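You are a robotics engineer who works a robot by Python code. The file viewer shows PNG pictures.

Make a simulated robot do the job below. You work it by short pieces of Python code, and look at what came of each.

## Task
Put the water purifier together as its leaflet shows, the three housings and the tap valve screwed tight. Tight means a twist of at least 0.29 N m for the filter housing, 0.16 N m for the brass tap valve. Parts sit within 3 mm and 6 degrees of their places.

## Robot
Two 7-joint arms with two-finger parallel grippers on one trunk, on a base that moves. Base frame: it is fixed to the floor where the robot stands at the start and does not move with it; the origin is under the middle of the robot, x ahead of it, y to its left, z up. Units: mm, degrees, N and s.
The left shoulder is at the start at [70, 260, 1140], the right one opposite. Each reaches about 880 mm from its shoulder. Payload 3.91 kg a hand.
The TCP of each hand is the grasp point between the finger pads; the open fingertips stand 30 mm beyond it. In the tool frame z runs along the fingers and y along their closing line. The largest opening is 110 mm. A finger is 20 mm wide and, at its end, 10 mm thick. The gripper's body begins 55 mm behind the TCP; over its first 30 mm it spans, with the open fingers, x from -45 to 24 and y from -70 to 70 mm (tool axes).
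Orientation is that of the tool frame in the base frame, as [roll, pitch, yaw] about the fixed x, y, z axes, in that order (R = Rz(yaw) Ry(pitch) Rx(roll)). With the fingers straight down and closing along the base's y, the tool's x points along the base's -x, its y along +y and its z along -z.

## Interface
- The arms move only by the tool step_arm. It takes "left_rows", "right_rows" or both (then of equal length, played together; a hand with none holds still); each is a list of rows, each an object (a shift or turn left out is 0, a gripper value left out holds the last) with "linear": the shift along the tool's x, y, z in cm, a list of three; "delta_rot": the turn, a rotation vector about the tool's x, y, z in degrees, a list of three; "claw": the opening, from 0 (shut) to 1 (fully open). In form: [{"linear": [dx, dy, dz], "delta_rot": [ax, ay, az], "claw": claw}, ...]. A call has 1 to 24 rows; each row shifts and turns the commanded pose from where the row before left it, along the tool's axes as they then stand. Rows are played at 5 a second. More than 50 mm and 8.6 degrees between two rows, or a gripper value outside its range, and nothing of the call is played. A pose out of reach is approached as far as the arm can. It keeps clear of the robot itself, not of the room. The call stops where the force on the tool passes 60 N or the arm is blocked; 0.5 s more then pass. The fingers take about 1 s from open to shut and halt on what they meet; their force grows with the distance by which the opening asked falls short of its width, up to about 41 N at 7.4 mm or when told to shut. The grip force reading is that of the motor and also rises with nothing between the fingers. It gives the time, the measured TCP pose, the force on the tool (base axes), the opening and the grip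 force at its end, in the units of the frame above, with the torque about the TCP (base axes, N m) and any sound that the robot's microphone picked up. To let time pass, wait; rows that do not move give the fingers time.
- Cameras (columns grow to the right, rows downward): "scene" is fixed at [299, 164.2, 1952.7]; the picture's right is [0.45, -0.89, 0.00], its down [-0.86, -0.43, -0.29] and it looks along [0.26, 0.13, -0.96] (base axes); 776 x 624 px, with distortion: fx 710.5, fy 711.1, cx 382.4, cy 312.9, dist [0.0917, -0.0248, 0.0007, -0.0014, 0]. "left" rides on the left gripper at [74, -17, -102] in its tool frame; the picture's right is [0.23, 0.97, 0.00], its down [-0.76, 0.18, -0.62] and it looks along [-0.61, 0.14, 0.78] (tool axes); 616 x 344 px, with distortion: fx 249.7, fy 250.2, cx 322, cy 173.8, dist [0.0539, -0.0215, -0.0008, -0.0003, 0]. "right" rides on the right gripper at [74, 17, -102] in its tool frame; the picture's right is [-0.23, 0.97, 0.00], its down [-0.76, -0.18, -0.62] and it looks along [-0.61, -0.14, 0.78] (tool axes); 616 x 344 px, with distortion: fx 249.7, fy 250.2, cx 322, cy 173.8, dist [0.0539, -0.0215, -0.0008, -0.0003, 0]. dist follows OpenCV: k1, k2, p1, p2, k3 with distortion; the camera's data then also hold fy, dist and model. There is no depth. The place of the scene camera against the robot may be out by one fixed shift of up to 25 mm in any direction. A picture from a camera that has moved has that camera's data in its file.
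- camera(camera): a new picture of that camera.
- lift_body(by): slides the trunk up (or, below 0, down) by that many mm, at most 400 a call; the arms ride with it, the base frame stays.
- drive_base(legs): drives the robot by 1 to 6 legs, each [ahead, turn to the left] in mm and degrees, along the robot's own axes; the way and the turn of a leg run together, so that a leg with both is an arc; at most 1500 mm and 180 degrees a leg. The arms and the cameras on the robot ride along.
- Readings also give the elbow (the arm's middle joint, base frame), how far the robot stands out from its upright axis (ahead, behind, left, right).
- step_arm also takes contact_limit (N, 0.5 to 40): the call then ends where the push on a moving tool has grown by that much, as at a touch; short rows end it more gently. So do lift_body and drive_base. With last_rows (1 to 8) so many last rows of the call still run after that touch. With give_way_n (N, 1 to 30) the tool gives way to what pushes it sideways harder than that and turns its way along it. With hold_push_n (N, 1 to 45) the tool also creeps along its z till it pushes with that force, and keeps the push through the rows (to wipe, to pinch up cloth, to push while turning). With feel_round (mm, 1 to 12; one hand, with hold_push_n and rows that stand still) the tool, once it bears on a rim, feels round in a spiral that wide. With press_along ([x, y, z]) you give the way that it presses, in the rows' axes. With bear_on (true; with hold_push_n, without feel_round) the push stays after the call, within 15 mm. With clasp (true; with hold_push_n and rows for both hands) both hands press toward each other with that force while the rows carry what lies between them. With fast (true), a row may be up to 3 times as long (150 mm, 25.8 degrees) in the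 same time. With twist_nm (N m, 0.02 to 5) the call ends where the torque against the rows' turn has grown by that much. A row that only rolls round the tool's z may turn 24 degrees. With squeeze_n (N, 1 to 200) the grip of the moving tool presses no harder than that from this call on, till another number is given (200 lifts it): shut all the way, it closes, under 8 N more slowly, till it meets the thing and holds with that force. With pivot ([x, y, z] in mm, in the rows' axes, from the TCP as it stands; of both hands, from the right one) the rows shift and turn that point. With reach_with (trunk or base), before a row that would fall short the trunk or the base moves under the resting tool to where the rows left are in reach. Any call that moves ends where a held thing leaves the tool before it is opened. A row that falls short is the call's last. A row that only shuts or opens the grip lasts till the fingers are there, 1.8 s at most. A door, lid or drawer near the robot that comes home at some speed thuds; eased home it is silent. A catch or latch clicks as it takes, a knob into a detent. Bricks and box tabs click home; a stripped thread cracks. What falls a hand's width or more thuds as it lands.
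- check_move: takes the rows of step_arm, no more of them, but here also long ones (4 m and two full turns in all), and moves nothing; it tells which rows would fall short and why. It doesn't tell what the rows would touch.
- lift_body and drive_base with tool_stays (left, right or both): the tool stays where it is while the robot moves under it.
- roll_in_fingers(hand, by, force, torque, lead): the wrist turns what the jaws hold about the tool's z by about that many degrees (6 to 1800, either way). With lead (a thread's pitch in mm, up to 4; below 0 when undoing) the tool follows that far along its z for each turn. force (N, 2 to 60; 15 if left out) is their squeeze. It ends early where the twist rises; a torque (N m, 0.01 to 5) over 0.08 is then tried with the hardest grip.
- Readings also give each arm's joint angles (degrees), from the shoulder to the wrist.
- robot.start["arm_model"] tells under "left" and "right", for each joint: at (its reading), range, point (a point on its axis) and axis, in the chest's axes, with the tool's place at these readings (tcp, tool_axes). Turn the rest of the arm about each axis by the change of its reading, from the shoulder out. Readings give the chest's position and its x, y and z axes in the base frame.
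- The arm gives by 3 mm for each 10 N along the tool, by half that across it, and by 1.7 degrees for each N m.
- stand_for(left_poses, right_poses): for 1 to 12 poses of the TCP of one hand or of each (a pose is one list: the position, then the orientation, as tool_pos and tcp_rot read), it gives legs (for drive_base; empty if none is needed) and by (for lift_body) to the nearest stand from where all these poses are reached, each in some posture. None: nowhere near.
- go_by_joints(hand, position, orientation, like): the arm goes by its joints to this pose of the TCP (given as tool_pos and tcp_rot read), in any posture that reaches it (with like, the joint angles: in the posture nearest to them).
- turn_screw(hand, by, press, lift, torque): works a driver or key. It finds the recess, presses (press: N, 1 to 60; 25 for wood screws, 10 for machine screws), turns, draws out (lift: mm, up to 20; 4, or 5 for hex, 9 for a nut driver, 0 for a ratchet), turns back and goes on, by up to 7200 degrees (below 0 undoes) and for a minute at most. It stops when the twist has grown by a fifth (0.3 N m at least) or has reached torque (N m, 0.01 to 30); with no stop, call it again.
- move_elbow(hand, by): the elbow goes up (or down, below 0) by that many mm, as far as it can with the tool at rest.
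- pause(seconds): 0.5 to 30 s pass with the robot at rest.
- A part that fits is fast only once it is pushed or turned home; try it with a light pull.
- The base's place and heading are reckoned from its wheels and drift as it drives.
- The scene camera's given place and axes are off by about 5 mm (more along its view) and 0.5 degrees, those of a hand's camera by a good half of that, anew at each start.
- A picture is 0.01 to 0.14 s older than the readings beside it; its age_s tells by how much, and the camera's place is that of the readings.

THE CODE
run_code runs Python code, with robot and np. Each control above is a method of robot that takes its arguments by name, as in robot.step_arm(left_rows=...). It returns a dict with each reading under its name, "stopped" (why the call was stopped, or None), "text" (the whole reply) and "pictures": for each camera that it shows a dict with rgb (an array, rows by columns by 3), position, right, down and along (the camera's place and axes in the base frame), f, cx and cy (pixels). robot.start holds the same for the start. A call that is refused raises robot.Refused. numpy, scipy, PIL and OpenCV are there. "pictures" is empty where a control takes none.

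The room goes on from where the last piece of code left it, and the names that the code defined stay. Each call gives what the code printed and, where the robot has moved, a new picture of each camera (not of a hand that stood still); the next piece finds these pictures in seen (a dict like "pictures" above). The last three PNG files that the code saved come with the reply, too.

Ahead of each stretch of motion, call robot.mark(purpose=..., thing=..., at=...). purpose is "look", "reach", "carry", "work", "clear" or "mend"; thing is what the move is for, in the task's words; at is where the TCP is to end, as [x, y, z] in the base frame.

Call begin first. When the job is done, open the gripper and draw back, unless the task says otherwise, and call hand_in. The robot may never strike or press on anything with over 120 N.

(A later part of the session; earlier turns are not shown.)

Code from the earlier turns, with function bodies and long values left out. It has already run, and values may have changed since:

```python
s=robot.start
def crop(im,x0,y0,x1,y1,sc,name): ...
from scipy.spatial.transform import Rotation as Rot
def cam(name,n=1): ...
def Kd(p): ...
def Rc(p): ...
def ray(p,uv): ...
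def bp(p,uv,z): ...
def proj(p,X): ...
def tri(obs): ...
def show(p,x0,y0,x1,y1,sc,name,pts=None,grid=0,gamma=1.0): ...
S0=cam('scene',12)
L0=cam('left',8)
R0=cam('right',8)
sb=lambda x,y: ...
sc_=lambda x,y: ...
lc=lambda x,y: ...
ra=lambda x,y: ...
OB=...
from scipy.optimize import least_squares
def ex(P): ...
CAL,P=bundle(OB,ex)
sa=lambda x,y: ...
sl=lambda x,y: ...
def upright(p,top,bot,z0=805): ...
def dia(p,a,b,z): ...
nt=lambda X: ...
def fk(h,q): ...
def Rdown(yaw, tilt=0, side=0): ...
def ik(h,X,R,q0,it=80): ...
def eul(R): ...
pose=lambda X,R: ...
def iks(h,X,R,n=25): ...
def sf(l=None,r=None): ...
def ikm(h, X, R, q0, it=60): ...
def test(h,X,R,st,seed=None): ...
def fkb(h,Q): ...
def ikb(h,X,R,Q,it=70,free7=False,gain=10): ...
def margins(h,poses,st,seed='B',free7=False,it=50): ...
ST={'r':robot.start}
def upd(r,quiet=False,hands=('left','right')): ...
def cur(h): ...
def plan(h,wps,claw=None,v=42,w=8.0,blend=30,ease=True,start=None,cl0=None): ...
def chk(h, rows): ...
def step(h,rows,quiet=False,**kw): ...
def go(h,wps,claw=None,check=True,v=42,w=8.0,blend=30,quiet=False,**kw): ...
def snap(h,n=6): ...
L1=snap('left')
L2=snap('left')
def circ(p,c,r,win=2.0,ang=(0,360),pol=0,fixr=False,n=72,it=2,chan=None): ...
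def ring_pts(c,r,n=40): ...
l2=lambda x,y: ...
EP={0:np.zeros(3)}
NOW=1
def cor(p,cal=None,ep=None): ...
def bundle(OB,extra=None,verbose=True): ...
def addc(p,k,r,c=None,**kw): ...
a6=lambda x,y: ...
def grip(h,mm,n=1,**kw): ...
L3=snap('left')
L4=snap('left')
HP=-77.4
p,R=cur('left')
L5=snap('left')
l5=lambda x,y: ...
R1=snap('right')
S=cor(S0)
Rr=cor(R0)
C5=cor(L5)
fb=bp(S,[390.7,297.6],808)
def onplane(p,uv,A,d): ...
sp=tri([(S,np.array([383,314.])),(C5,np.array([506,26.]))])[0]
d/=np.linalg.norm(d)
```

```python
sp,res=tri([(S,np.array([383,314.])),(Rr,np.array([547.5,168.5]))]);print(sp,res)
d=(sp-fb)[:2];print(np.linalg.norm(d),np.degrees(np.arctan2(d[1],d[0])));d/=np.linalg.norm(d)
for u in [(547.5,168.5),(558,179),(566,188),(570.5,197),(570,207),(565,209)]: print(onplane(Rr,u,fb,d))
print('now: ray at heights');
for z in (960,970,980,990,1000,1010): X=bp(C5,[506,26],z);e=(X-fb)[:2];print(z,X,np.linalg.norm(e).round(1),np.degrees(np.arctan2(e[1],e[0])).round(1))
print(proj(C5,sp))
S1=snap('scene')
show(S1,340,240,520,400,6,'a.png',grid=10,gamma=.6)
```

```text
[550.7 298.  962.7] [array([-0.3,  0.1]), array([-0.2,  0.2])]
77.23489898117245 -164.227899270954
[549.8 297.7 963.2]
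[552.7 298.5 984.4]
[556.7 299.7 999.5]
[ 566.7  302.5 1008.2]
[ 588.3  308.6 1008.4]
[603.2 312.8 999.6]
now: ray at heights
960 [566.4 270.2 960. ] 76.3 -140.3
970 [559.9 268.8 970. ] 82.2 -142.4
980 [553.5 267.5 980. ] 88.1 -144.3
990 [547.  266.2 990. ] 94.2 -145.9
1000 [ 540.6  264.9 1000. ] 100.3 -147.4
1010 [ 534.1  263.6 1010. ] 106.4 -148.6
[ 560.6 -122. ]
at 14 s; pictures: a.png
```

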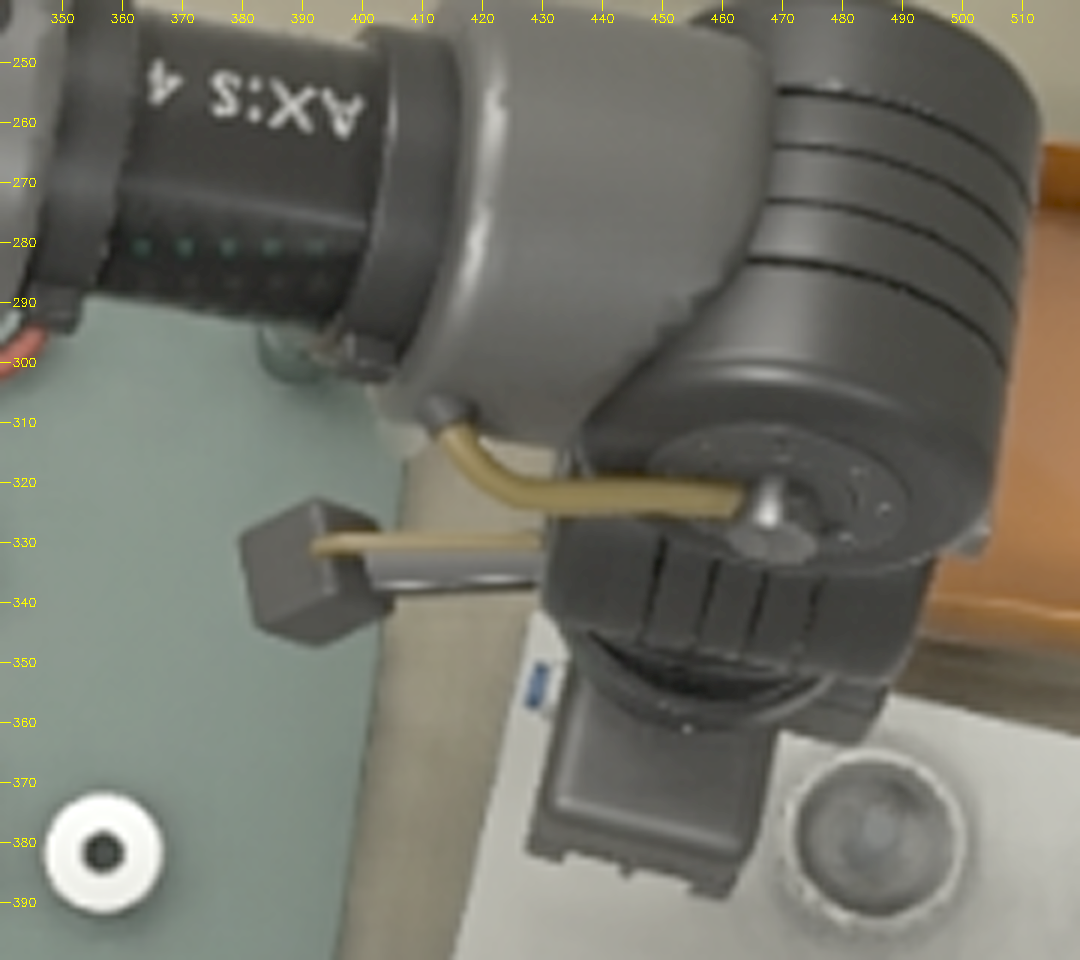

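```python
# bundle with a small free pose error for each hand-camera view
def cor(p,cal=None,ep=None,vw=None):
    c=(cal or CAL)[p['name']];R=Rc(p); q=dict(p)
    pos=np.array(p['position'],float)+R@c[:3];R2=R@Rot.from_rotvec(np.radians(c[3:])).as_matrix()
    if vw is not None:
        pos=pos+vw[:3];R2=Rot.from_rotvec(np.radians(vw[3:])).as_matrix()@R2
    e=(ep if ep is not None else EP).get(p.get('ep',-1))
    if e is not None:
        Rz=Rot.from_euler('z',e[2],degrees=True).as_matrix();pos=Rz@pos+[e[0],e[1],0];R2=Rz@R2
    q['position']=pos;q['right'],q['down'],q['along']=R2.T
    return q
from scipy.sparse import lil_matrix
def bundle(OB,extra=None,verbose=True):
    names=[k for k in OB if len(OB[k])>1]
    X0=np.array([P[k] if k in P else tri([(cor(p),uv) for p,uv in OB[k]])[0] for k in names])
    views={}
    for i,k in enumerate(names):
        for p,uv in OB[k]: views.setdefault(id(p),[p,[],[]]); views[id(p)][1].append(i); views[id(p)][2].append(uv)
    V=list(views.values());eps=sorted(EP);ne=3*len(eps);nv_=6*len(V)
    def un(x): return {'scene':x[:6],'left':x[6:12],'right':x[12:18]},dict(zip(eps,x[18:18+ne].reshape(-1,3))),x[18+ne:18+ne+nv_].reshape(-1,6),x[18+ne+nv_:].reshape(-1,3)
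    def f(x):
        cal,ep,vw,X=un(x); r=[]
        for (p,ii,uv),w in zip(V,vw):
            r.append(((proj(cor(p,cal,ep,w),X[ii])-np.array(uv))/(0.25 if p['name']=='scene' else 0.35)).ravel())
            r.append(w/([.6,.6,.6,.12,.12,.12] if p['name']!='scene' else [.01]*6))
        r.append(cal['scene']/[14,14,14,.4,.4,.4])
        for h in['left','right']: r.append(cal[h]/[1.5,1.5,2.5,.3,.3,.3])
        for e in ep.values(): r.append(e/[6,6,.7])
        if extra: r.append(np.array(extra(dict(zip(names,X))),float).ravel())
        return np.concatenate(r)
    res=least_squares(f,np.r_[CAL['scene'],CAL['left'],CAL['right'],np.ravel([EP[e] for e in eps]),np.zeros(nv_),X0.ravel()],loss='soft_l1',f_scale=2,max_nfev=12,x_scale='jac')
    cal,ep,vw,X=un(res.x);CAL.update(cal);EP.update(ep);P.update(dict(zip(names,X)))
    for (p,_,_),w in zip(V,vw): p['vw']=w
    for k in cal: print(k,np.round(cal[k],2).tolist())
    print({k:np.round(v,2).tolist() for k,v in ep.items()});print(np.round(vw,2).tolist()[-4:])
    if verbose:
        for k,x in zip(names,X):
            if verbose is True or k in verbose: print(k,x,[round(float(np.linalg.norm(proj(cor(p,vw=p['vw']),x)-uv)),1) for p,uv in OB[k]])
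OB['knob']=[o for o in OB['knob'] if o[0] is not L3 and o[0] is not L2]
E=addc(L3,'knob',16,ang=[(-60,40)],fixr=True);OB['knob'].pop()
E=[addc(L3,'cap2',7,pol=-1,ang=(200,400),win=3,fixr=True),addc(L3,'elbow',9.9,ang=(190,380),fixr=True),addc(L2,'elbow',9.9,ang=(190,380),fixr=True)]
bundle(OB,ex,verbose=['elbow','hole_e','cap2','washer','bh1','bh2','mat_fr','knob'])
def tool(p,X): return p['Rt'].T@(np.array(X)-p['tcp'])
def world(p,x): return p['tcp']+p['Rt']@np.array(x,float)
for p in (L4,L5):
  for zt in (4,6,8):
    c,r_,res,E=circ(cor(p),world(p,[0,0,zt]),10,win=3,ang=[(70,130),(240,330)]);print(zt,tool(p,c),round(r_,2),round(res,2))
show(L5,280,80,370,190,10,'a.png',pts=E)
C5=cor(L5);c,r_,res,E=circ(C5,P['hole_e'],5.3,pol=1);print(c,r_,tool(L5,c))
```

```text
knob [396.3 417.4 828.1] r 16.00 res 0.27 n 15
cap2 [504.4 466.1 834.4] r 7.00 res 0.22 n 39
elbow [443.9 427.  856. ] r 9.90 res 0.28 n 34
elbow [443.1 427.8 856. ] r 9.90 res 0.13 n 38
scene [-10.23, 11.5, 13.01, -0.15, 0.21, 0.49]
left [-0.47, -0.15, -0.36, 0.03, 0.23, 0.01]
right [-0.12, 0.41, 0.44, -0.21, 0.09, 0.21]
{0: [0.1, 1.02, -0.11]}
[[0.09, -0.04, -0.13, 0.0, 0.02, 0.04], [-0.06, 0.04, 0.17, 0.03, 0.0, -0.01], [-0.5, 0.4, -0.37, 0.04, 0.07, 0.03], [0.06, 0.11, 0.09, 0.01, 0.01, 0.03]]
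washer [470.4 303.7 816.7] [0.1, 0.1, 0.1, 0.0, 0.1]
elbow [443.9 425.1 854.2] [0.1, 0.2, 0.1, 0.0, 0.1]
knob [395.9 415.  827.9] [0.1, 0.1]
hole_e [540.1 190.  838.3] [0.1, 0.1, 0.0, 0.1]
bh1 [475.  169.9 845.3] [0.1, 0.1, 0.1, 0.1]
bh2 [479.1 151.4 845.3] [0.2, 0.1, 0.0, 0.2]
mat_fr [410.9 215.7 809.2] [0.1, 0.1]
cap2 [496.4 466.4 842.7] [0.5, 0.2, 0.4, 0.2]
4 [ 2.6 -3.2  4. ] 9.91 0.1
6 [ 1.3 -2.9  6. ] 10.11 0.09
8 [-0.1 -2.6  8. ] 10.29 0.09
4 [ 0.6 -3.5  4. ] 12.1 0.05
6 [ 1.9 -2.8  6. ] 9.79 0.07
8 [ 0.5 -2.6  8. ] 10.02 0.1
[540.  189.9 838.3] 5.298586603370441 [  1.1  -0.6 113. ]
at 14 s; pictures: a.png
```

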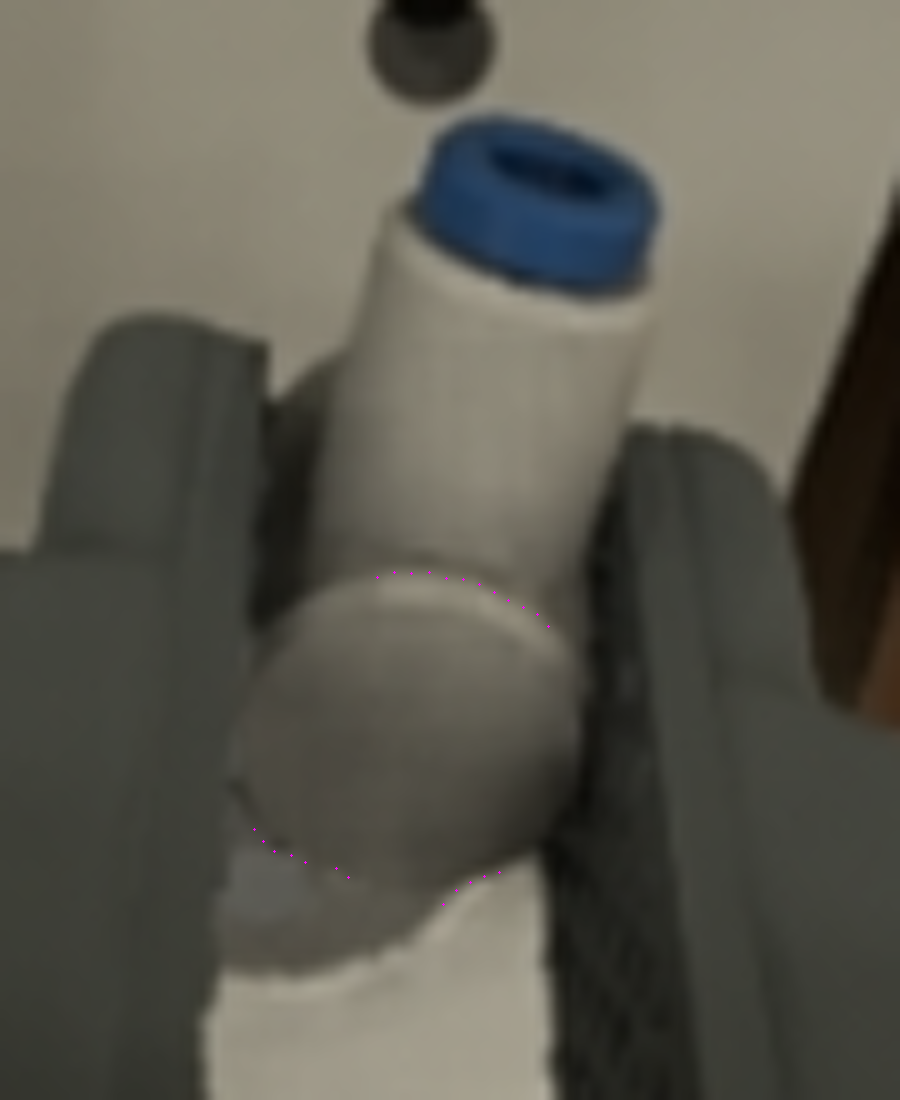

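```python
L0['tcp']=np.array(s['left_tool_pos']);L0['Rt']=Rot.from_euler('xyz',s['left_tcp_rot'],degrees=True).as_matrix()
R0['tcp']=np.array(s['right_tool_pos']);R0['Rt']=Rot.from_euler('xyz',s['right_tcp_rot'],degrees=True).as_matrix()
def toolcam(p,cal=None):
    q=cor(dict(p,ep=-1),cal);q['position']=p['Rt'].T@(q['position']-p['tcp'])
    for k in('right','down','along'): q[k]=p['Rt'].T@q[k]
    return q
for p in (L0,L1,L2,L3,L4,L5,R0,R1): q=toolcam(p,{'left':np.zeros(6),'right':np.zeros(6)});print(q['position'],np.round(q['along'],3).tolist())
T=toolcam(L5)
for o,a,b in [(44.8,l2(738,437),l2(1050,508)),(18.9,[306.2,114.2],[342.6,122.4])]:
    A,B=bp(T,a,30),bp(T,b,30);print(o,A,B,(A+B)/2,np.linalg.norm(A-B))
im=np.concatenate([np.concatenate([L1['rgb'][80:140,180:240],L1['rgb'][125:185,385:445]],1),np.concatenate([L2['rgb'][90:150,245:305],L2['rgb'][115:175,335:395]],1)],0)
show(im,0,0,120,120,11,'a.png',grid=10,gamma=.6)
```

```text
[  73.8  -18.4 -102.8] [-0.607, 0.142, 0.782]
[  75.   -17.9 -103.4] [-0.608, 0.14, 0.781]
[  72.7  -19.  -101.1] [-0.609, 0.141, 0.78]
[  70.5  -17.6 -103.7] [-0.607, 0.141, 0.782]
[  72.9  -18.4 -103.4] [-0.608, 0.14, 0.782]
[  72.3  -18.7 -101.5] [-0.607, 0.143, 0.781]
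[  72.3   16.8 -101.2] [-0.607, -0.14, 0.782]
[  74.2   17.7 -103.1] [-0.606, -0.143, 0.782]
44.8 [ 10.5 -25.5  30. ] [10.  20.4 30. ] [10.3 -2.5 30. ] 45.901107009816485
18.9 [ 10.2 -12.9  30. ] [10.   8.5 30. ] [10.1 -2.2 30. ] 21.467577533961027
at 14 s; pictures: a.png
```

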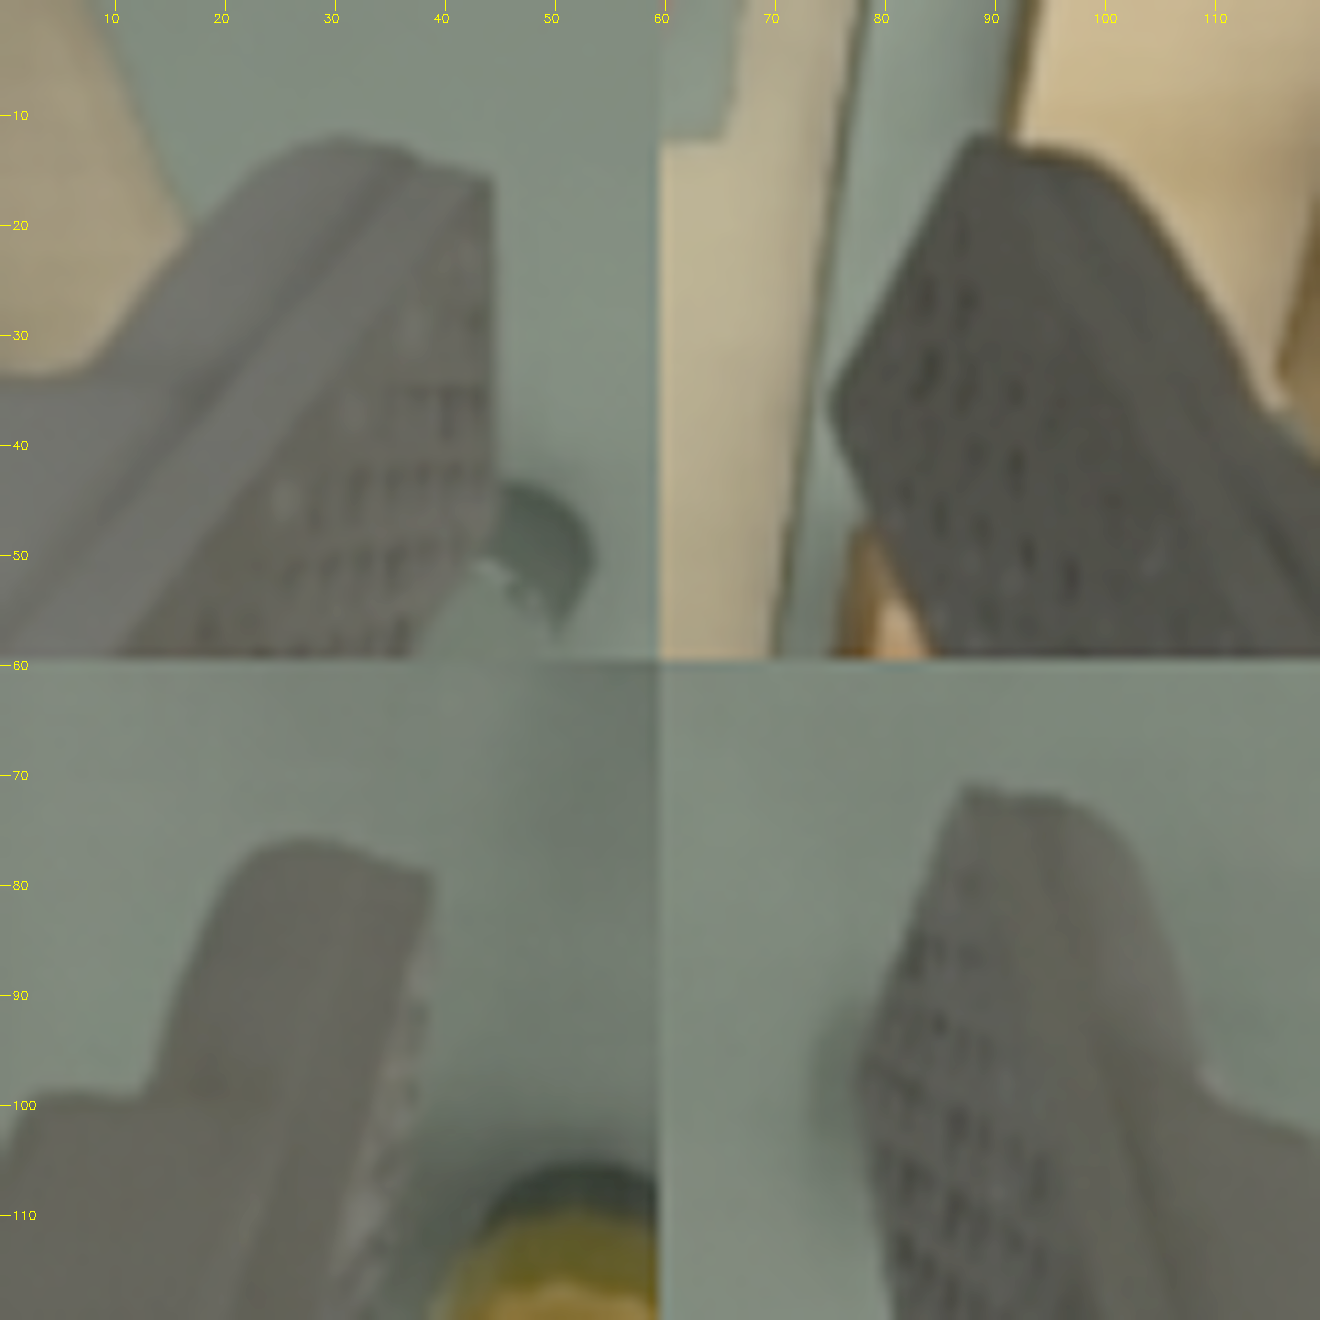

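```python
MNT={'left':np.array([74,-17,-102.]),'right':np.array([74,17,-102.])}
MR={'left':Rot.from_matrix([p['Rt'].T@Rc(p) for p in (L0,L1,L2,L3,L4,L5)]).mean().as_matrix(),'right':Rot.from_matrix([p['Rt'].T@Rc(p) for p in (R0,R1)]).mean().as_matrix()}
print(np.round(MR['left'],4).tolist(),np.round(MR['right'],4).tolist())
def tcpof(p):
    R=Rc(p)@MR[p['name']].T;return np.array(p['position'])-R@MNT[p['name']],R
for p in (L0,L1,L2,L3,L4,L5):
    t,R=tcpof(p);print(t,np.round(eul(R),2),p['tcp'],p['tcp']-t)
r=ST['r'];q=r['left_joint angles'];A=np.array(r['chest axes']);print(r['chest position'],A,q)
pp,RR,_,_=fk('left',q);print(A.T@pp+r['chest position'],eul(A.T@RR))
a=robot.camera(camera='left');print(a['text'])
```

```text
[[0.2263, -0.7613, -0.6077], [0.9741, 0.1767, 0.1413], [-0.0003, -0.6239, 0.7815]] [[-0.2275, -0.7617, -0.6067], [0.9738, -0.1785, -0.1411], [-0.0009, -0.6229, 0.7823]]
[ 435.9  457.9 1120.7] [-179.9   -0.1 -180. ] [ 435.8  459.1 1120. ] [-0.1  1.2 -0.7]
[ 438.1  456.5 1120.9] [180.    0.2 179.5] [ 439.   457.5 1119.5] [ 0.9  1.  -1.4]
[441.7 422.8 929.5] [-179.9    0.2  109.2] [443.1 424.9 930.3] [1.4 2.1 0.8]
[443.5 420.6 860.7] [180.   -0.2 108.2] [443.  424.1 859.1] [-0.5  3.5 -1.6]
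[444.3 422.8 861.5] [179.7  -0.1 108.2] [445.5 424.3 860.1] [ 1.2  1.5 -1.4]
[540.1 186.7 950.8] [-180.    -0.2  102.5] [541.1 188.6 951.3] [1.  1.9 0.5]
[0.9, 0.2, 1318.0] [[ 1.  -0.3 -0. ]
 [ 0.3  1.  -0. ]
 [ 0.   0.   1. ]] [80.6, 49.8, -97.6, 108.3, -77.9, -10.3, 87.7]
[542.4 188.3 950.1] [-179.93715125082628, -0.09488535741626732, 102.47110469288711]
taken
at 14 s; pictures: none, as the robot has not moved
```

```python
VIEWS=[L0,L1,L2,L3,L4,L5,R0,R1]
for p in VIEWS: p['tcp_r']=p['tcp'].copy()
def retcp():
    for h in('left','right'):
        vs=[p for p in VIEWS if p['name']==h]
        MNT[h]=(np.sum([p['Rt'].T@(p['position']-p['tcp_r']) for p in vs],0)+3*np.array([74,-17 if h=='left' else 17,-102.]))/(len(vs)+3)
        for p in vs: p['tcp']=.5*(p['tcp_r']+p['position']-p['Rt']@MNT[h])
retcp();M0={h:MNT[h].copy() for h in MNT};print(MNT)
def cor(p,cal=None,ep=None,vw=None):
    h=p['name'];c=(cal or CAL)[h];q=dict(p)
    if h=='scene':
        R=Rc(p);pos=np.array(p['position'],float)+R@c[:3];R2=R@Rot.from_rotvec(np.radians(c[3:])).as_matrix()
    else:
        t,Rt=p['tcp'],p['Rt']
        if vw is not None: t=t+vw[:3];Rt=Rot.from_rotvec(np.radians(vw[3:])).as_matrix()@Rt
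        e=(ep if ep is not None else EP).get(p.get('ep',-1))
        if e is not None:
            Rz=Rot.from_euler('z',e[2],degrees=True).as_matrix();t=Rz@t+[e[0],e[1],0];Rt=Rz@Rt
        pos=t+Rt@(M0[h]+c[:3]);R2=Rt@MR[h]@Rot.from_rotvec(np.radians(c[3:])).as_matrix()
        q['tcp'],q['Rt']=t,Rt
    q['position']=pos;q['right'],q['down'],q['along']=R2.T
    return q
def toolcam(p,cal=None): return cor(dict(p,ep=-1,tcp=np.zeros(3),Rt=np.eye(3)),cal)
FING={'left':[(1,-1,109.8,[224.4,95.7]),(-1,-1,109.8,[224.7,126.1]),(1,1,109.8,[413.2,136.6]),(-1,1,109.8,[399.8,161.2]),(1,-1,44.8,[284,108.9]),(1,1,44.8,[362,125.9]),(-1,1,44.8,[352,151.8])],'right':[]}
FG=np.array([10,0,30.])
def bundle(OB,extra=None,verbose=True):
    names=[k for k in OB if len(OB[k])>1]
    X0=np.array([P[k] if k in P else tri([(cor(p),uv) for p,uv in OB[k]])[0] for k in names])
    views={}
    for i,k in enumerate(names):
        for p,uv in OB[k]: views.setdefault(id(p),[p,[],[]]); views[id(p)][1].append(i); views[id(p)][2].append(uv)
    V=list(views.values());eps=sorted(EP);ne=3*len(eps);nv_=6*len(V)
    def un(x): return {'scene':x[:6],'left':x[6:12],'right':x[12:18]},dict(zip(eps,x[18:18+ne].reshape(-1,3))),x[18+ne:18+ne+nv_].reshape(-1,6),x[18+ne+nv_:-3].reshape(-1,3),x[-3:]
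    def f(x):
        cal,ep,vw,X,fg=un(x); r=[]
        for (p,ii,uv),w in zip(V,vw):
            r.append(((proj(cor(p,cal,ep,w),X[ii])-np.array(uv))/(0.25 if p['name']=='scene' else 0.35)).ravel())
            r.append(w/[.65,.65,.65,.1,.1,.1])
        r.append(cal['scene']/[14,14,14,.4,.4,.4])
        for h,p in[('left',L0),('right',R0)]:
            r.append(cal[h]/[2,2,2.5,.3,.3,.3])
            if FING[h]: r.append(((proj(toolcam(p,cal),np.array([[a*fg[0],b*(o/2+fg[1]),fg[2]] for a,b,o,_ in FING[h]]))-np.array([u for *_,u in FING[h]]))/.5).ravel())
        r.append((fg-[10,0,30])/[.5,.5,.7])
        for e in ep.values(): r.append(e/[6,6,.7])
        if extra: r.append(np.array(extra(dict(zip(names,X))),float).ravel())
        return np.concatenate(r)
    res=least_squares(f,np.r_[CAL['scene'],CAL['left'],CAL['right'],np.ravel([EP[e] for e in eps]),np.ravel([v[0].get('vw',np.zeros(6)) for v in V]),X0.ravel(),FG],loss='soft_l1',f_scale=2,max_nfev=12,x_scale='jac')
    cal,ep,vw,X,fg=un(res.x);CAL.update(cal);EP.update(ep);P.update(dict(zip(names,X)));FG[:]=fg
    for (p,_,_),w in zip(V,vw): p['vw']=w
    print({k:np.round(cal[k],2).tolist() for k in cal},'fg',np.round(fg,2).tolist())
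    print({k:np.round(v,2).tolist() for k,v in ep.items()},np.round(vw,2).tolist()[-4:])
    if verbose:
        for k,x in zip(names,X):
            if verbose is True or k in verbose: print(k,x,[round(float(np.linalg.norm(proj(cor(p,vw=p['vw']),x)-uv)),1) for p,uv in OB[k]])
CAL['left'][:]=0;CAL['right'][:]=0
OB['cap2']=[o for o in OB['cap2'] if o[0] is not L3]
bundle(OB,ex)
T=toolcam(L5);print([np.round(proj(T,np.array([a*FG[0],b*(o/2+FG[1]),FG[2]]))-u,1).tolist() for a,b,o,u in FING['left']])
for zt in (5,6,7,8):
    c,r_,res,E=circ(toolcam(L4),[1,0,zt],10,win=2,ang=[(-30,30),(150,210)]);print(c,round(r_,2),round(res,2))
c,r_,res,E=circ(cor(L5),P['hole_e'],5.3,pol=1);print(c,r_,tool(L5,c),L5['tcp'],L4['tcp'])
```

```text
{'left': array([  73.2,  -17.9, -102.4]), 'right': array([  73.7,   17.1, -102.1])}
{'scene': [-10.05, 10.76, 10.97, -0.12, 0.22, 0.59], 'left': [-0.52, 1.79, -0.87, 0.03, 0.08, 0.0], 'right': [-1.71, 0.3, -0.63, -0.2, 0.08, 0.28]} fg [9.49, 0.72, 30.55]
{0: [0.07, 0.75, -0.1]} [[-0.1, -0.55, 0.12, -0.07, 0.03, -0.01], [-0.17, -0.11, -0.06, 0.04, 0.03, -0.02], [-0.69, 0.05, -0.26, -0.0, 0.0, 0.0], [-0.46, 0.48, -0.2, 0.02, 0.03, 0.02]]
washer [471.7 304.2 816.7] [0.1, 0.1, 0.1, 0.0, 0.2]
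valvetop [456.5 356.1 847.6] [0.0, 0.7, 0.1, 0.3]
cap3 [524.4 389.  837.9] [0.2, 0.3, 0.1, 0.1]
ring3 [595.6 411.6 819.3] [0.2, 0.4, 0.1, 0.1, 0.1]
ring2 [571.  489.7 819.3] [0.2, 0.2, 0.2]
elbow [445.2 425.9 854.9] [0.1, 0.2, 0.2, 0.1, 0.1]
bat1 [408.5 538.8 860.2] [0.0, 0.1]
bat2 [422.  496.3 860.2] [0.0, 0.1]
knob [397.2 415.8 828. ] [0.1, 0.1]
hole_e [541.3 190.1 838.5] [0.1, 0.1, 0.1, 0.0]
col1 [556.2 122.4 855.5] [0.3, 0.5, 0.2, 0.2]
col2 [574.2  38.7 855.4] [0.1, 0.3]
col3 [592.5 -45.1 855.5] [0.1, 0.3]
hole_f [ 607.8 -112.3  838.6] [0.1, 0.5]
hole_v [ 542.3 -121.6  838.6] [0.1, 0.5]
bh1 [476.  170.1 845.6] [0.1, 0.1, 0.1, 0.1]
bh2 [480.1 151.5 845.6] [0.2, 0.1, 0.1, 0.2]
c_rl [576.7 228.  838.4] [0.3, 0.4, 0.2]
c_fl [442.3 197.7 838.5] [0.6, 0.5, 0.2]
c_fr [ 521.7 -160.5  838.5] [0.2, 0.7]
c_rr [ 655.4 -131.1  838.6] [0.1, 0.5]
mat_fr [411.8 216.1 809.3] [0.1, 0.1]
cap2 [498.9 467.2 840.3] [0.1, 0.2, 0.2]
[[-0.0, 0.1], [0.2, 0.4], [-0.4, -0.1], [-0.1, 0.1], [0.2, 0.2], [-0.1, -0.1], [0.2, 0.2]]
[ 1.6 -0.4  5. ] 9.93 0.08
[ 1.  -0.3  6. ] 10.02 0.08
[ 0.3 -0.1  7. ] 10.13 0.07
[-0.4  0.1  8. ] 10.27 0.07
[541.8 189.5 838.5] 5.317744611059722 [  0.8   1.5 112.3] [540.8 188.1 950.8] [445.3 424.1 860.6]
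at 14 s; pictures: none, as the robot has not moved
```

```python
def snap(h,n=6):
    p=cam(h,n);p['name']=h
    if h!='scene':
        p['tcp_r'],p['Rt']=cur(h);p['ep']=NOW;p['tcp']=p['tcp_r'];VIEWS.append(p);retcp();p['t']=ST['r']['time_s'];LAST[h]=p
    return p
LAST={'left':L5};L5['t']=ST['r']['time_s']
def best(h):
    p=LAST.get(h)
    if p is not None and p['t']==ST['r']['time_s']: return p['tcp'].copy(),p['Rt'].copy()
    return cur(h)
def go(h,wps,claw=None,check=True,v=42,w=8.0,blend=30,quiet=False,clear=True,**kw):
    rows=plan(h,wps,claw,v=v,w=w,blend=blend,start=best(h))
    if check:
        t=chk(h,rows)
        if not t.startswith('every row'): raise RuntimeError(t)
    if clear:
        d=clearance(h,rows,claw);print('clearance',d)
        if d and min(d.values())<(8 if clear is True else clear): raise RuntimeError('too near')
    return step(h,rows,quiet=quiet,**kw)
OBS={}
def cyl(c,r,z0,z1):
    return np.concatenate([ring_pts([c[0],c[1],z],r,16) for z in np.linspace(z0,z1,max(2,int((z1-z0)/10)))]+[[[c[0],c[1],z1]]])
def faucet_pts(b,ang,z0=809,top=1012,span=77,zend=963):
    d=np.array([np.cos(np.radians(ang)),np.sin(np.radians(ang)),0]);b=np.array([b[0],b[1],0.]);rr=span/2;zc=top-rr
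    pts=[b+[0,0,z] for z in np.arange(z0,zc,8)]+[b+d*(rr-rr*np.cos(a))+[0,0,zc+rr*np.sin(a)] for a in np.linspace(0,np.pi,14)]+[b+d*span+[0,0,z] for z in(zend,zend+6)]
    return np.array([p+e for p in pts for e in 6.5*np.r_[np.eye(3),-np.eye(3)]])
S=cor(S0)
fb=bp(S,[390.7,297.6],811);OBS['faucet']=faucet_pts(fb,-141,top=1014,zend=965)
T_,B_,_=upright(S,[123,317],[150,343],830);print('post?',T_,B_,_)
print(tri([(cor(L1),np.array([517.,50.])),(S,np.array([123,317.]))]))
def boxd(X,lo,hi): return np.linalg.norm(np.maximum(0,np.maximum(np.array(lo)-X,X-np.array(hi))),axis=1)
def hand_d(h,X,o):
    sy=-1 if h=='left' else 1
    A=X*[1,1,1];A[:,1]=abs(A[:,1])
    d=[boxd(A,[-10,o/2,8],[10,o/2+10,30]),boxd(A,[-12,o/2,-55],[12,o/2+20,8]),boxd(X,[-45,-72,-85],[24,72,-55]),boxd(X,[-60,-72,-135],[40,72,-85]),boxd(X,[-65,-65,-260],[65,65,-135]),
       boxd(X,[30,sy*17-18,-135],[102,sy*17+18,-88])]
    return np.min(d,0)
def clearance(h,rows,claw=None):
    p,R=best(h);o=ST['r'][h+'_opening'];out={}
    for i,r in enumerate(rows):
        for k in range(3):
            p=p+R@np.array(r.get('linear',[0,0,0]))*10/3
            if k==1:R=R@Rot.from_rotvec(np.radians(r.get('delta_rot',[0,0,0]))).as_matrix()
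            if claw is not None: o+=np.clip(claw-o,-7,7)
            for n_,X in OBS.items():
                d=hand_d(h,(X-p)@R,o).min()
                if d<40: out[n_]=min(out.get(n_,999),int(d))
    return out
tgt=np.array([541.8,189.5,896.5])-Rdown(HP)@[1.0,-0.2,0]
go('left',[(tgt,Rdown(HP))],v=30)
L6=snap('left')
for k in('bh1','bh2'):
    c,r_,res,E=circ(cor(L6),P[k],7.5,pol=1);c5=circ(cor(L5),P[k],7.5,pol=1)[0];print(c,c5,r_,res)
print(L6['tcp'],tgt)
```

```text
post? [387.2 625.7 962.5] [382.3 626.7 830. ] 5.050051619229418
(array([382.8, 609.8, 996.3]), [array([-0.7,  1.4]), array([-0.3,  0.7])])
clearance {'faucet': 24}
t 15.4 stopped: None
  left [541.2, 188.0, 896.4] [-180.0, 0.3, 102.3] F [-0.9, -0.5, 0.1] M [0.01, -0.02, 0.03] open 18.9 gf 24.7 q [76, 48, -103, 103, -69, -14, 83]
  > left joints allow a turn about the tool's z of: [260.0, -90.0]
[476.8 168.  845.6] [476.4 169.5 845.6] 7.552371123286755 0.04644523046993898
[480.8 149.4 845.6] [480.5 151.  845.6] 7.557934779871706 0.08790129821166914
[540.8 187.9 896.7] [542.2 188.6 896.5]
at 15 s; pictures: scene, left
```

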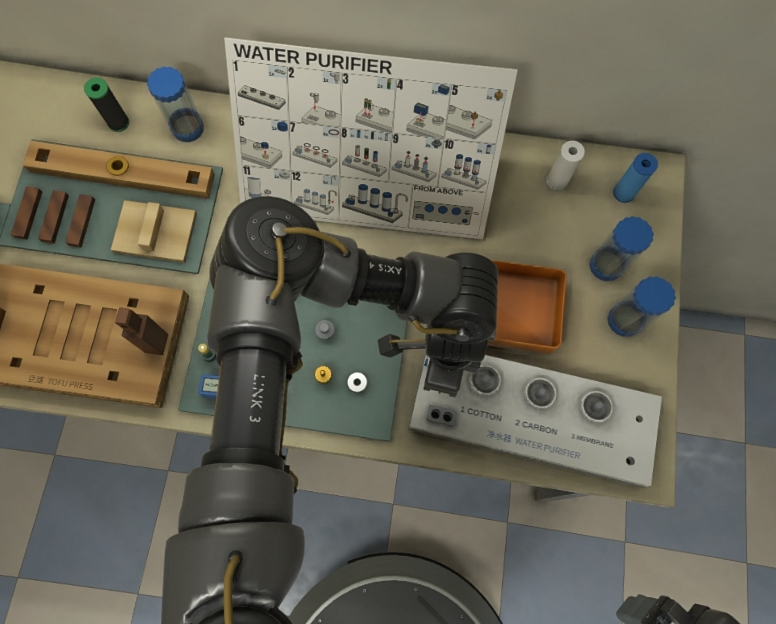

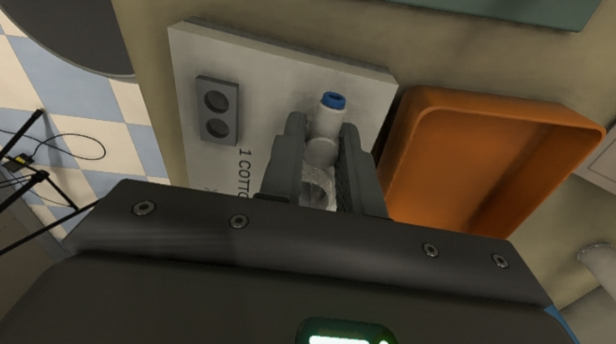

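```python
def down(h,dxy,dz,lim=6,stepmm=3,**kw):
    """shift by dxy (base axes) in the first row, then go down dz with a contact limit"""
    p,R=best(h);n=int(np.ceil(dz/stepmm))
    rows=[{'linear':(R.T@np.r_[dxy,-.5]/10).tolist()}] if np.linalg.norm(dxy)>.2 else []
    rows+=[{'linear':(R.T@[0,0,-dz/n]/10).tolist()} for i in range(n)]
    return step(h,rows,contact_limit=lim,**kw)
hole=np.array([542.15,187.95]);tip=world(L6,[1.0,-.2,52]);print(hole-tip[:2])
robot.mark(purpose='work',thing='inlet elbow',at=[542.2,188.6,874])
r=down('left',hole-tip[:2],28,lim=6)
```

```text
[ 1.7 -0.6]
t 18.1 stopped: stopped in row 11 (left hand): the force on the tool changed by as much as was asked; the commanded pose now lies on the row's line, as far along as the tool got
  left [542.6, 188.8, 873.6] [-180.0, 0.1, 102.3] F [0.5, -1.4, 1.2] M [0.08, 0.04, -0.01] open 18.9 gf 24.3 q [74, 47, -103, 100, -67, -15, 81]
  > left joints allow a turn about the tool's z of: [260.0, -90.0]
  > heard: snap
  > stopped in row 11 (left hand): the force on the tool changed by as much as was asked; the commanded pose now lies on the row's line, as far along as the tool got
at 18 s; pictures: scene, left
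```

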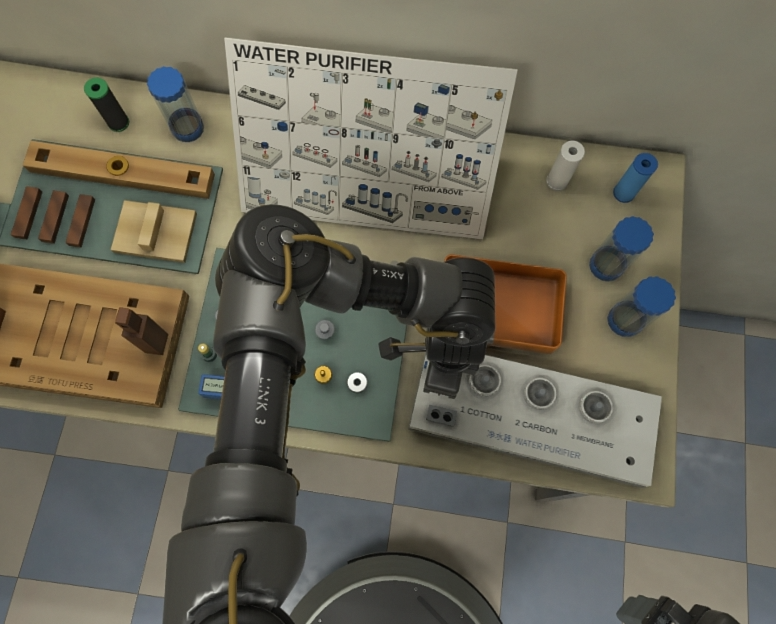

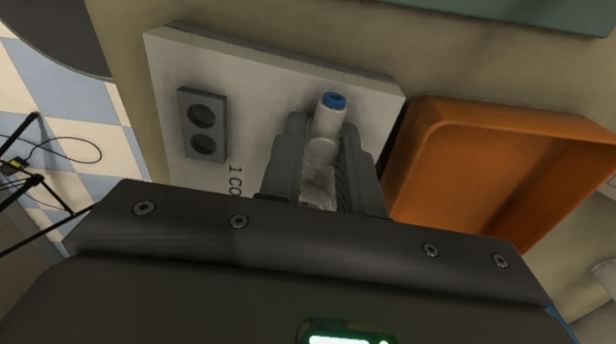

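```python
def press(h,n=15,mm=8):
    return step(h,[{'linear':[0,0,.15]}]*int(mm/1.5),contact_limit=n)
def pull(h,n=4,mm=3):
    r0=ST['r'];f0=r0[h+'_wrist_force'][2]
    return step(h,[{'linear':[0,0,-.1]}]*int(mm+max(0,f0)*.3+.5),contact_limit=n+max(0,f0))
press('left',14)
pull('left')
```

```text
t 19.7 stopped: stopped in row 5 (left hand): the force on the tool changed by as much as was asked; the commanded pose now lies on the row's line, as far along as the tool got
  left [542.5, 188.9, 873.5] [-179.9, 0.2, 102.4] F [0.0, -1.0, -0.3] M [0.02, 0.0, 0.02] open 18.9 gf 24.8 q [74, 47, -103, 100, -67, -15, 80]
  > left joints allow a turn about the tool's z of: [260.0, -90.0]
  > heard: pop
  > stopped in row 5 (left hand): the force on the tool changed by as much as was asked; the commanded pose now lies on the row's line, as far along as the tool got
t 20.9 stopped: stopped in row 3 (left hand): the force on the tool changed by as much as was asked; the commanded pose now lies on the row's line, as far along as the tool got
  left [542.3, 188.8, 873.6] [180.0, 0.1, 102.4] F [2.3, 0.7, -1.9] M [0.03, -0.06, 0.0] open 18.9 gf 24.2 q [74, 47, -103, 100, -67, -15, 81]
  > left joints allow a turn about the tool's z of: [260.0, -90.0]
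  > heard: snap
  > stopped in row 3 (left hand): the force on the tool changed by as much as was asked; the commanded pose now lies on the row's line, as far along as the tool got
at 21 s; pictures: scene
```

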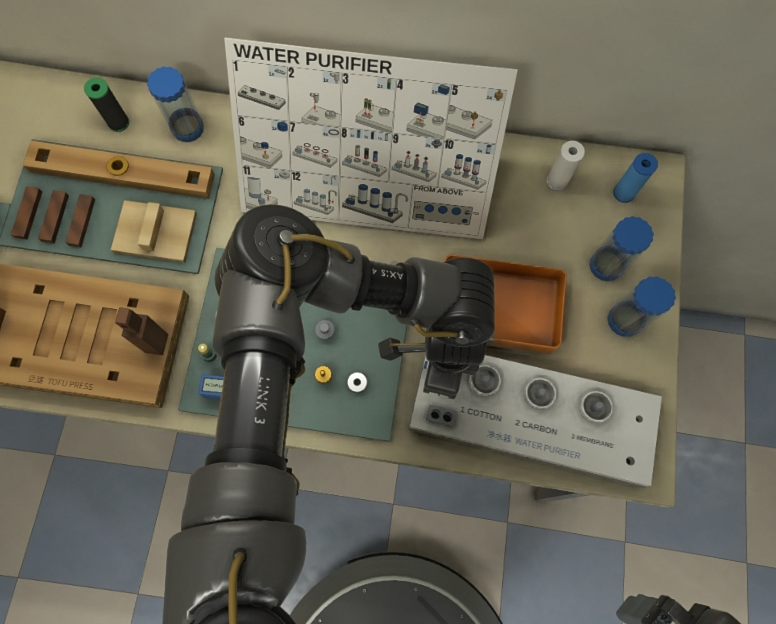

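```python
r=upd(robot.pause(seconds=1.0),hands=('left',))
```

```text
t 21.9 stopped: None
  left [542.3, 188.8, 873.6] [180.0, 0.1, 102.4] F [2.6, 0.9, -2.0] M [0.08, -0.08, -0.01] open 18.9 gf 24.6 q [74, 47, -103, 100, -67, -15, 81]
at 22 s; pictures: scene
```

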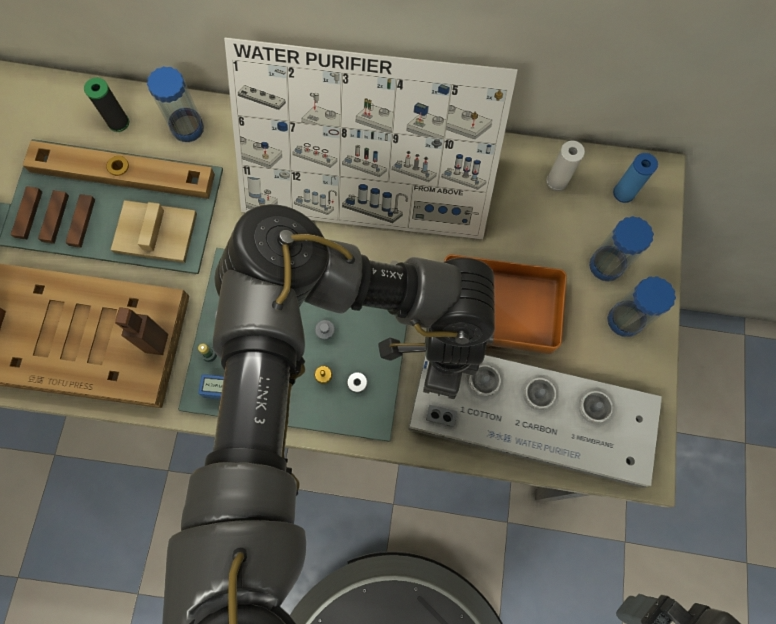

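```python
S2=snap('scene')
show(S2,100,290,200,380,9,'a.png',grid=10,gamma=.6)
show(L1,420,0,550,90,8,'b.png',grid=10,gamma=.6)
```

```text
at 22 s; pictures: a.png, b.png
```

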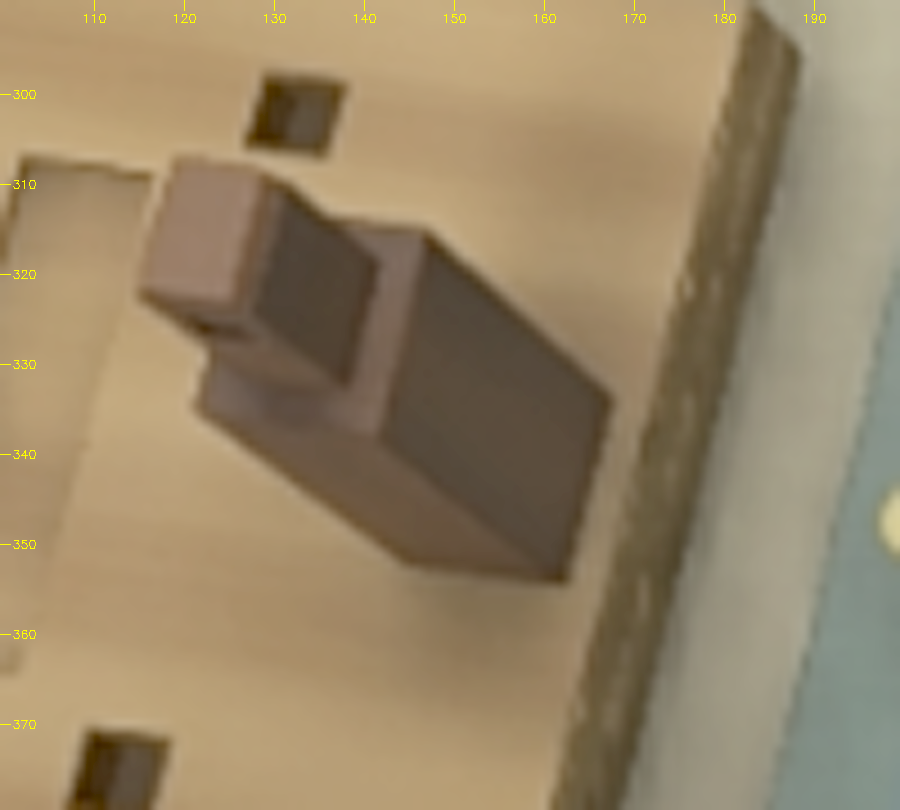

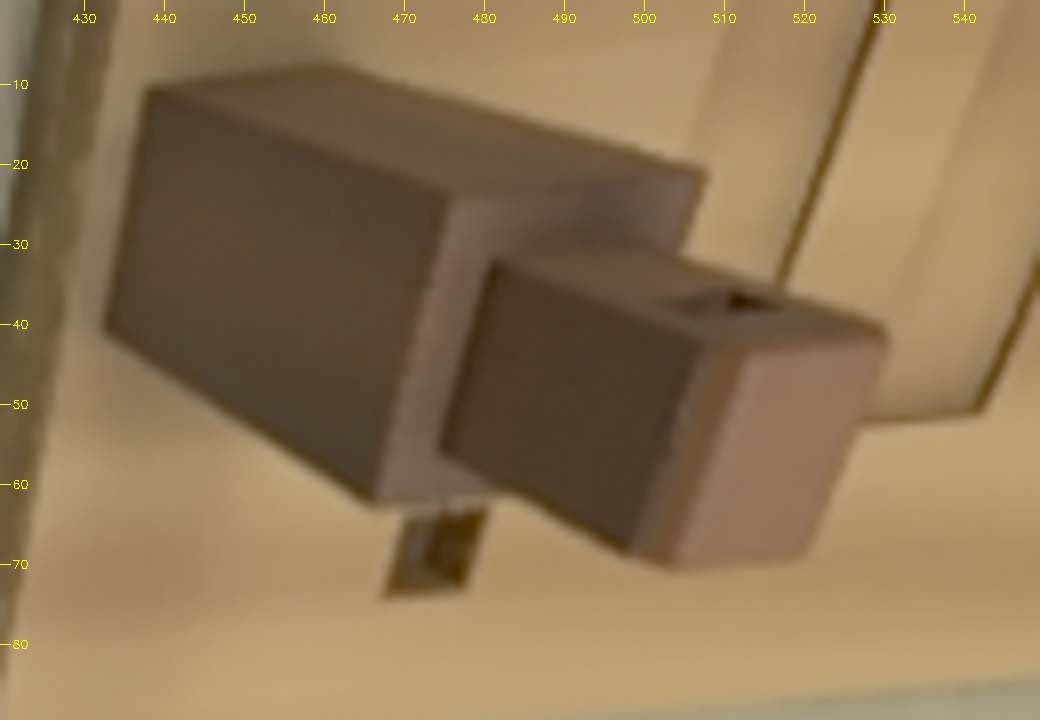

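```python
S=cor(S0);C1=cor(L1)
f1=lambda x,y:np.array([100+x/9-.44,290+y/9-.44]);f2=lambda x,y:np.array([420+x/8-.44,y/8-.44])
cs=[tri([(S,f1(*a)),(C1,f2(*b))]) for a,b in [((383,432),(447,197)),((428,231),(374,506)),((195,408),(707,172)),((567,582),(148,90)),((203,228),(778,455))]]
for c in cs:print(c)
a,b,c_=cs[0][0],cs[1][0],cs[2][0];ctr=(b+c_)/2
OBS['post']=np.concatenate([[[*(a+(b-a)*i+(c_-a)*j)[:2],z] for i in(0,.5,1) for j in(0,.5,1) for z in np.arange(840,a[2]+1,8)],cyl(cs[4][0],14,a[2],cs[4][0][2])])
TZ=808.3
for k,t,b in [('white',sa(258,126),sa(163,306)),('blue',sa(696,201),sa(567,378)),('hA',sa(624,626),sa(464,808)),('hB',sa(752,991),sa(578,1138)),('black',sl(205,260),sl(388,537)),('hC',sl(762,215),sl(937,578))]:
    z=TZ+(104 if k[0]!='h' else 130);P[k]=bp(S,t,z);print(k,P[k],upright(S,t,b,TZ)[0]);OBS[k]=cyl(P[k],19 if k[0]!='h' else 30,TZ,z)
la,lb=bp(S,[240,212],TZ),bp(S,[483,239],TZ);e=(lb-la)/np.linalg.norm(lb-la)
# leaflet top corners: as wide as its foot
for z in(1040,1060,1080,1100,1120): print(z,bp(S,[225,38],z),bp(S,[517,69],z),np.linalg.norm(bp(S,[225,38],z)-bp(S,[517,69],z)),np.linalg.norm(lb-la))
for nm,X in [('bat1',[408.5,538.8,875]),('bat2',[422,496.3,875]),('mon',[366,492,855])]:
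    print(nm,[(y,int(hand_d('left',(OBS['post']-X)@Rdown(y),35 if nm!='mon' else 55).min())) for y in(-250,-180,-160,-140,-120,-110,-100,-90,-77,-70,-60,-45,-30,0,20)])
```

```text
(array([374.2, 592.1, 948.1]), [array([-0. ,  0.1]), array([-0. ,  0.2])])
(array([405.8, 602.7, 949.5]), [array([ 0.1, -0.1]), array([ 0.1, -0.1])])
(array([365.5, 622.5, 943.9]), [array([ 0. , -0.2]), array([ 0. , -0.3])])
(array([374.2, 595.2, 841.7]), [array([-0.1, -0.1]), array([-0.2, -0.1])])
(array([385.9, 612.3, 997. ]), [array([ 0. , -0.1]), array([ 0.1, -0.1])])
white [945.4 149.8 912.3] [946.  149.8 911.3]
blue [973.9  38.  912.3] [974.5  37.9 911.3]
hA [837.6  16.  938.3] [837.9  15.9 937.8]
hB [760.3 -45.3 938.3] [761.  -45.6 936.8]
black [707.5 893.7 912.3] [708.3 895.1 910.3]
hC [755.2 784.  938.3] [754.3 782.8 940.3]
1040 [ 810.   680.5 1040. ] [ 951.3  274.5 1040. ] 429.9028393836687 420.97886866862103
1060 [ 798.4  669.1 1060. ] [ 936.6  272.1 1060. ] 420.3395962764814 420.97886866862103
1080 [ 786.8  657.8 1080. ] [ 921.8  269.8 1080. ] 410.7763531692941 420.97886866862103
1100 [ 775.2  646.4 1100. ] [ 907.1  267.5 1100. ] 401.21311006210703 420.97886866862103
1120 [ 763.6  635.  1120. ] [ 892.3  265.2 1120. ] 391.6498669549198 420.97886866862103
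bat1 [(-250, 2), (-180, 0), (-160, 0), (-140, 0), (-120, 0), (-110, 0), (-100, 0), (-90, 0), (-77, 0), (-70, 0), (-60, 2), (-45, 12), (-30, 2), (0, 0), (20, 0)]
bat2 [(-250, 44), (-180, 24), (-160, 33), (-140, 26), (-120, 20), (-110, 22), (-100, 7), (-90, 1), (-77, 5), (-70, 6), (-60, 16), (-45, 31), (-30, 20), (0, 29), (20, 33)]
mon [(-250, 27), (-180, 28), (-160, 19), (-140, 17), (-120, 0), (-110, 0), (-100, 0), (-90, 7), (-77, 29), (-70, 27), (-60, 17), (-45, 20), (-30, 19), (0, 28), (20, 18)]
at 22 s; pictures: none, as the robot has not moved
```

```python
lt,rt=bp(S,[225,38],1060),bp(S,[517,69],1060)
OBS['leaflet']=np.array([(la+(lb-la)*i)*(1-j)+(lt+(rt-lt)*i)*j for i in np.linspace(0,1,30) for j in np.linspace(0,1,20)])
robot.mark(purpose='clear',thing='inlet elbow',at=[542,189,915])
grip('left',32)
p,R=best('left')
robot.mark(purpose='reach',thing='battery',at=[408.5,538.8,875])
go('left',[(p+[0,0,48],None),([450,255,925],Rdown(-68)),([408.5,538.8,915],Rdown(-45))],blend=30)
L7=snap('left')
show(L7,150,0,500,220,4.5,'a.png',grid=20)
```

```text
t 22.9 stopped: None
  left [541.2, 188.6, 874.6] [180.0, 0.1, 102.4] F [-0.9, -1.0, 0.2] M [-0.01, 0.0, -0.01] open 31.9 gf 0.1 q [74, 47, -103, 100, -67, -15, 81]
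  > left joints allow a turn about the tool's z of: [260.0, -90.0]
clearance {'faucet': 3, 'post': 11}
Traceback (most recent call last):
  File "code35", line 8, in <module>
    go('left',[(p+[0,0,48],None),([450,255,925],Rdown(-68)),([408.5,538.8,915],Rdown(-45))],blend=30)
    ~~^^^^^^^^^^^^^^^^^^^^^^^^^^^^^^^^^^^^^^^^^^^^^^^^^^^^^^^^^^^^^^^^^^^^^^^^^^^^^^^^^^^^^^^^^^^^^^^
  File "code29", line 19, in go
    if d and min(d.values())<(8 if clear is True else clear): raise RuntimeError('too near')
                                                              ^^^^^^^^^^^^^^^^^^^^^^^^^^^^^^
RuntimeError: too near
at 23 s; pictures: scene, left
```

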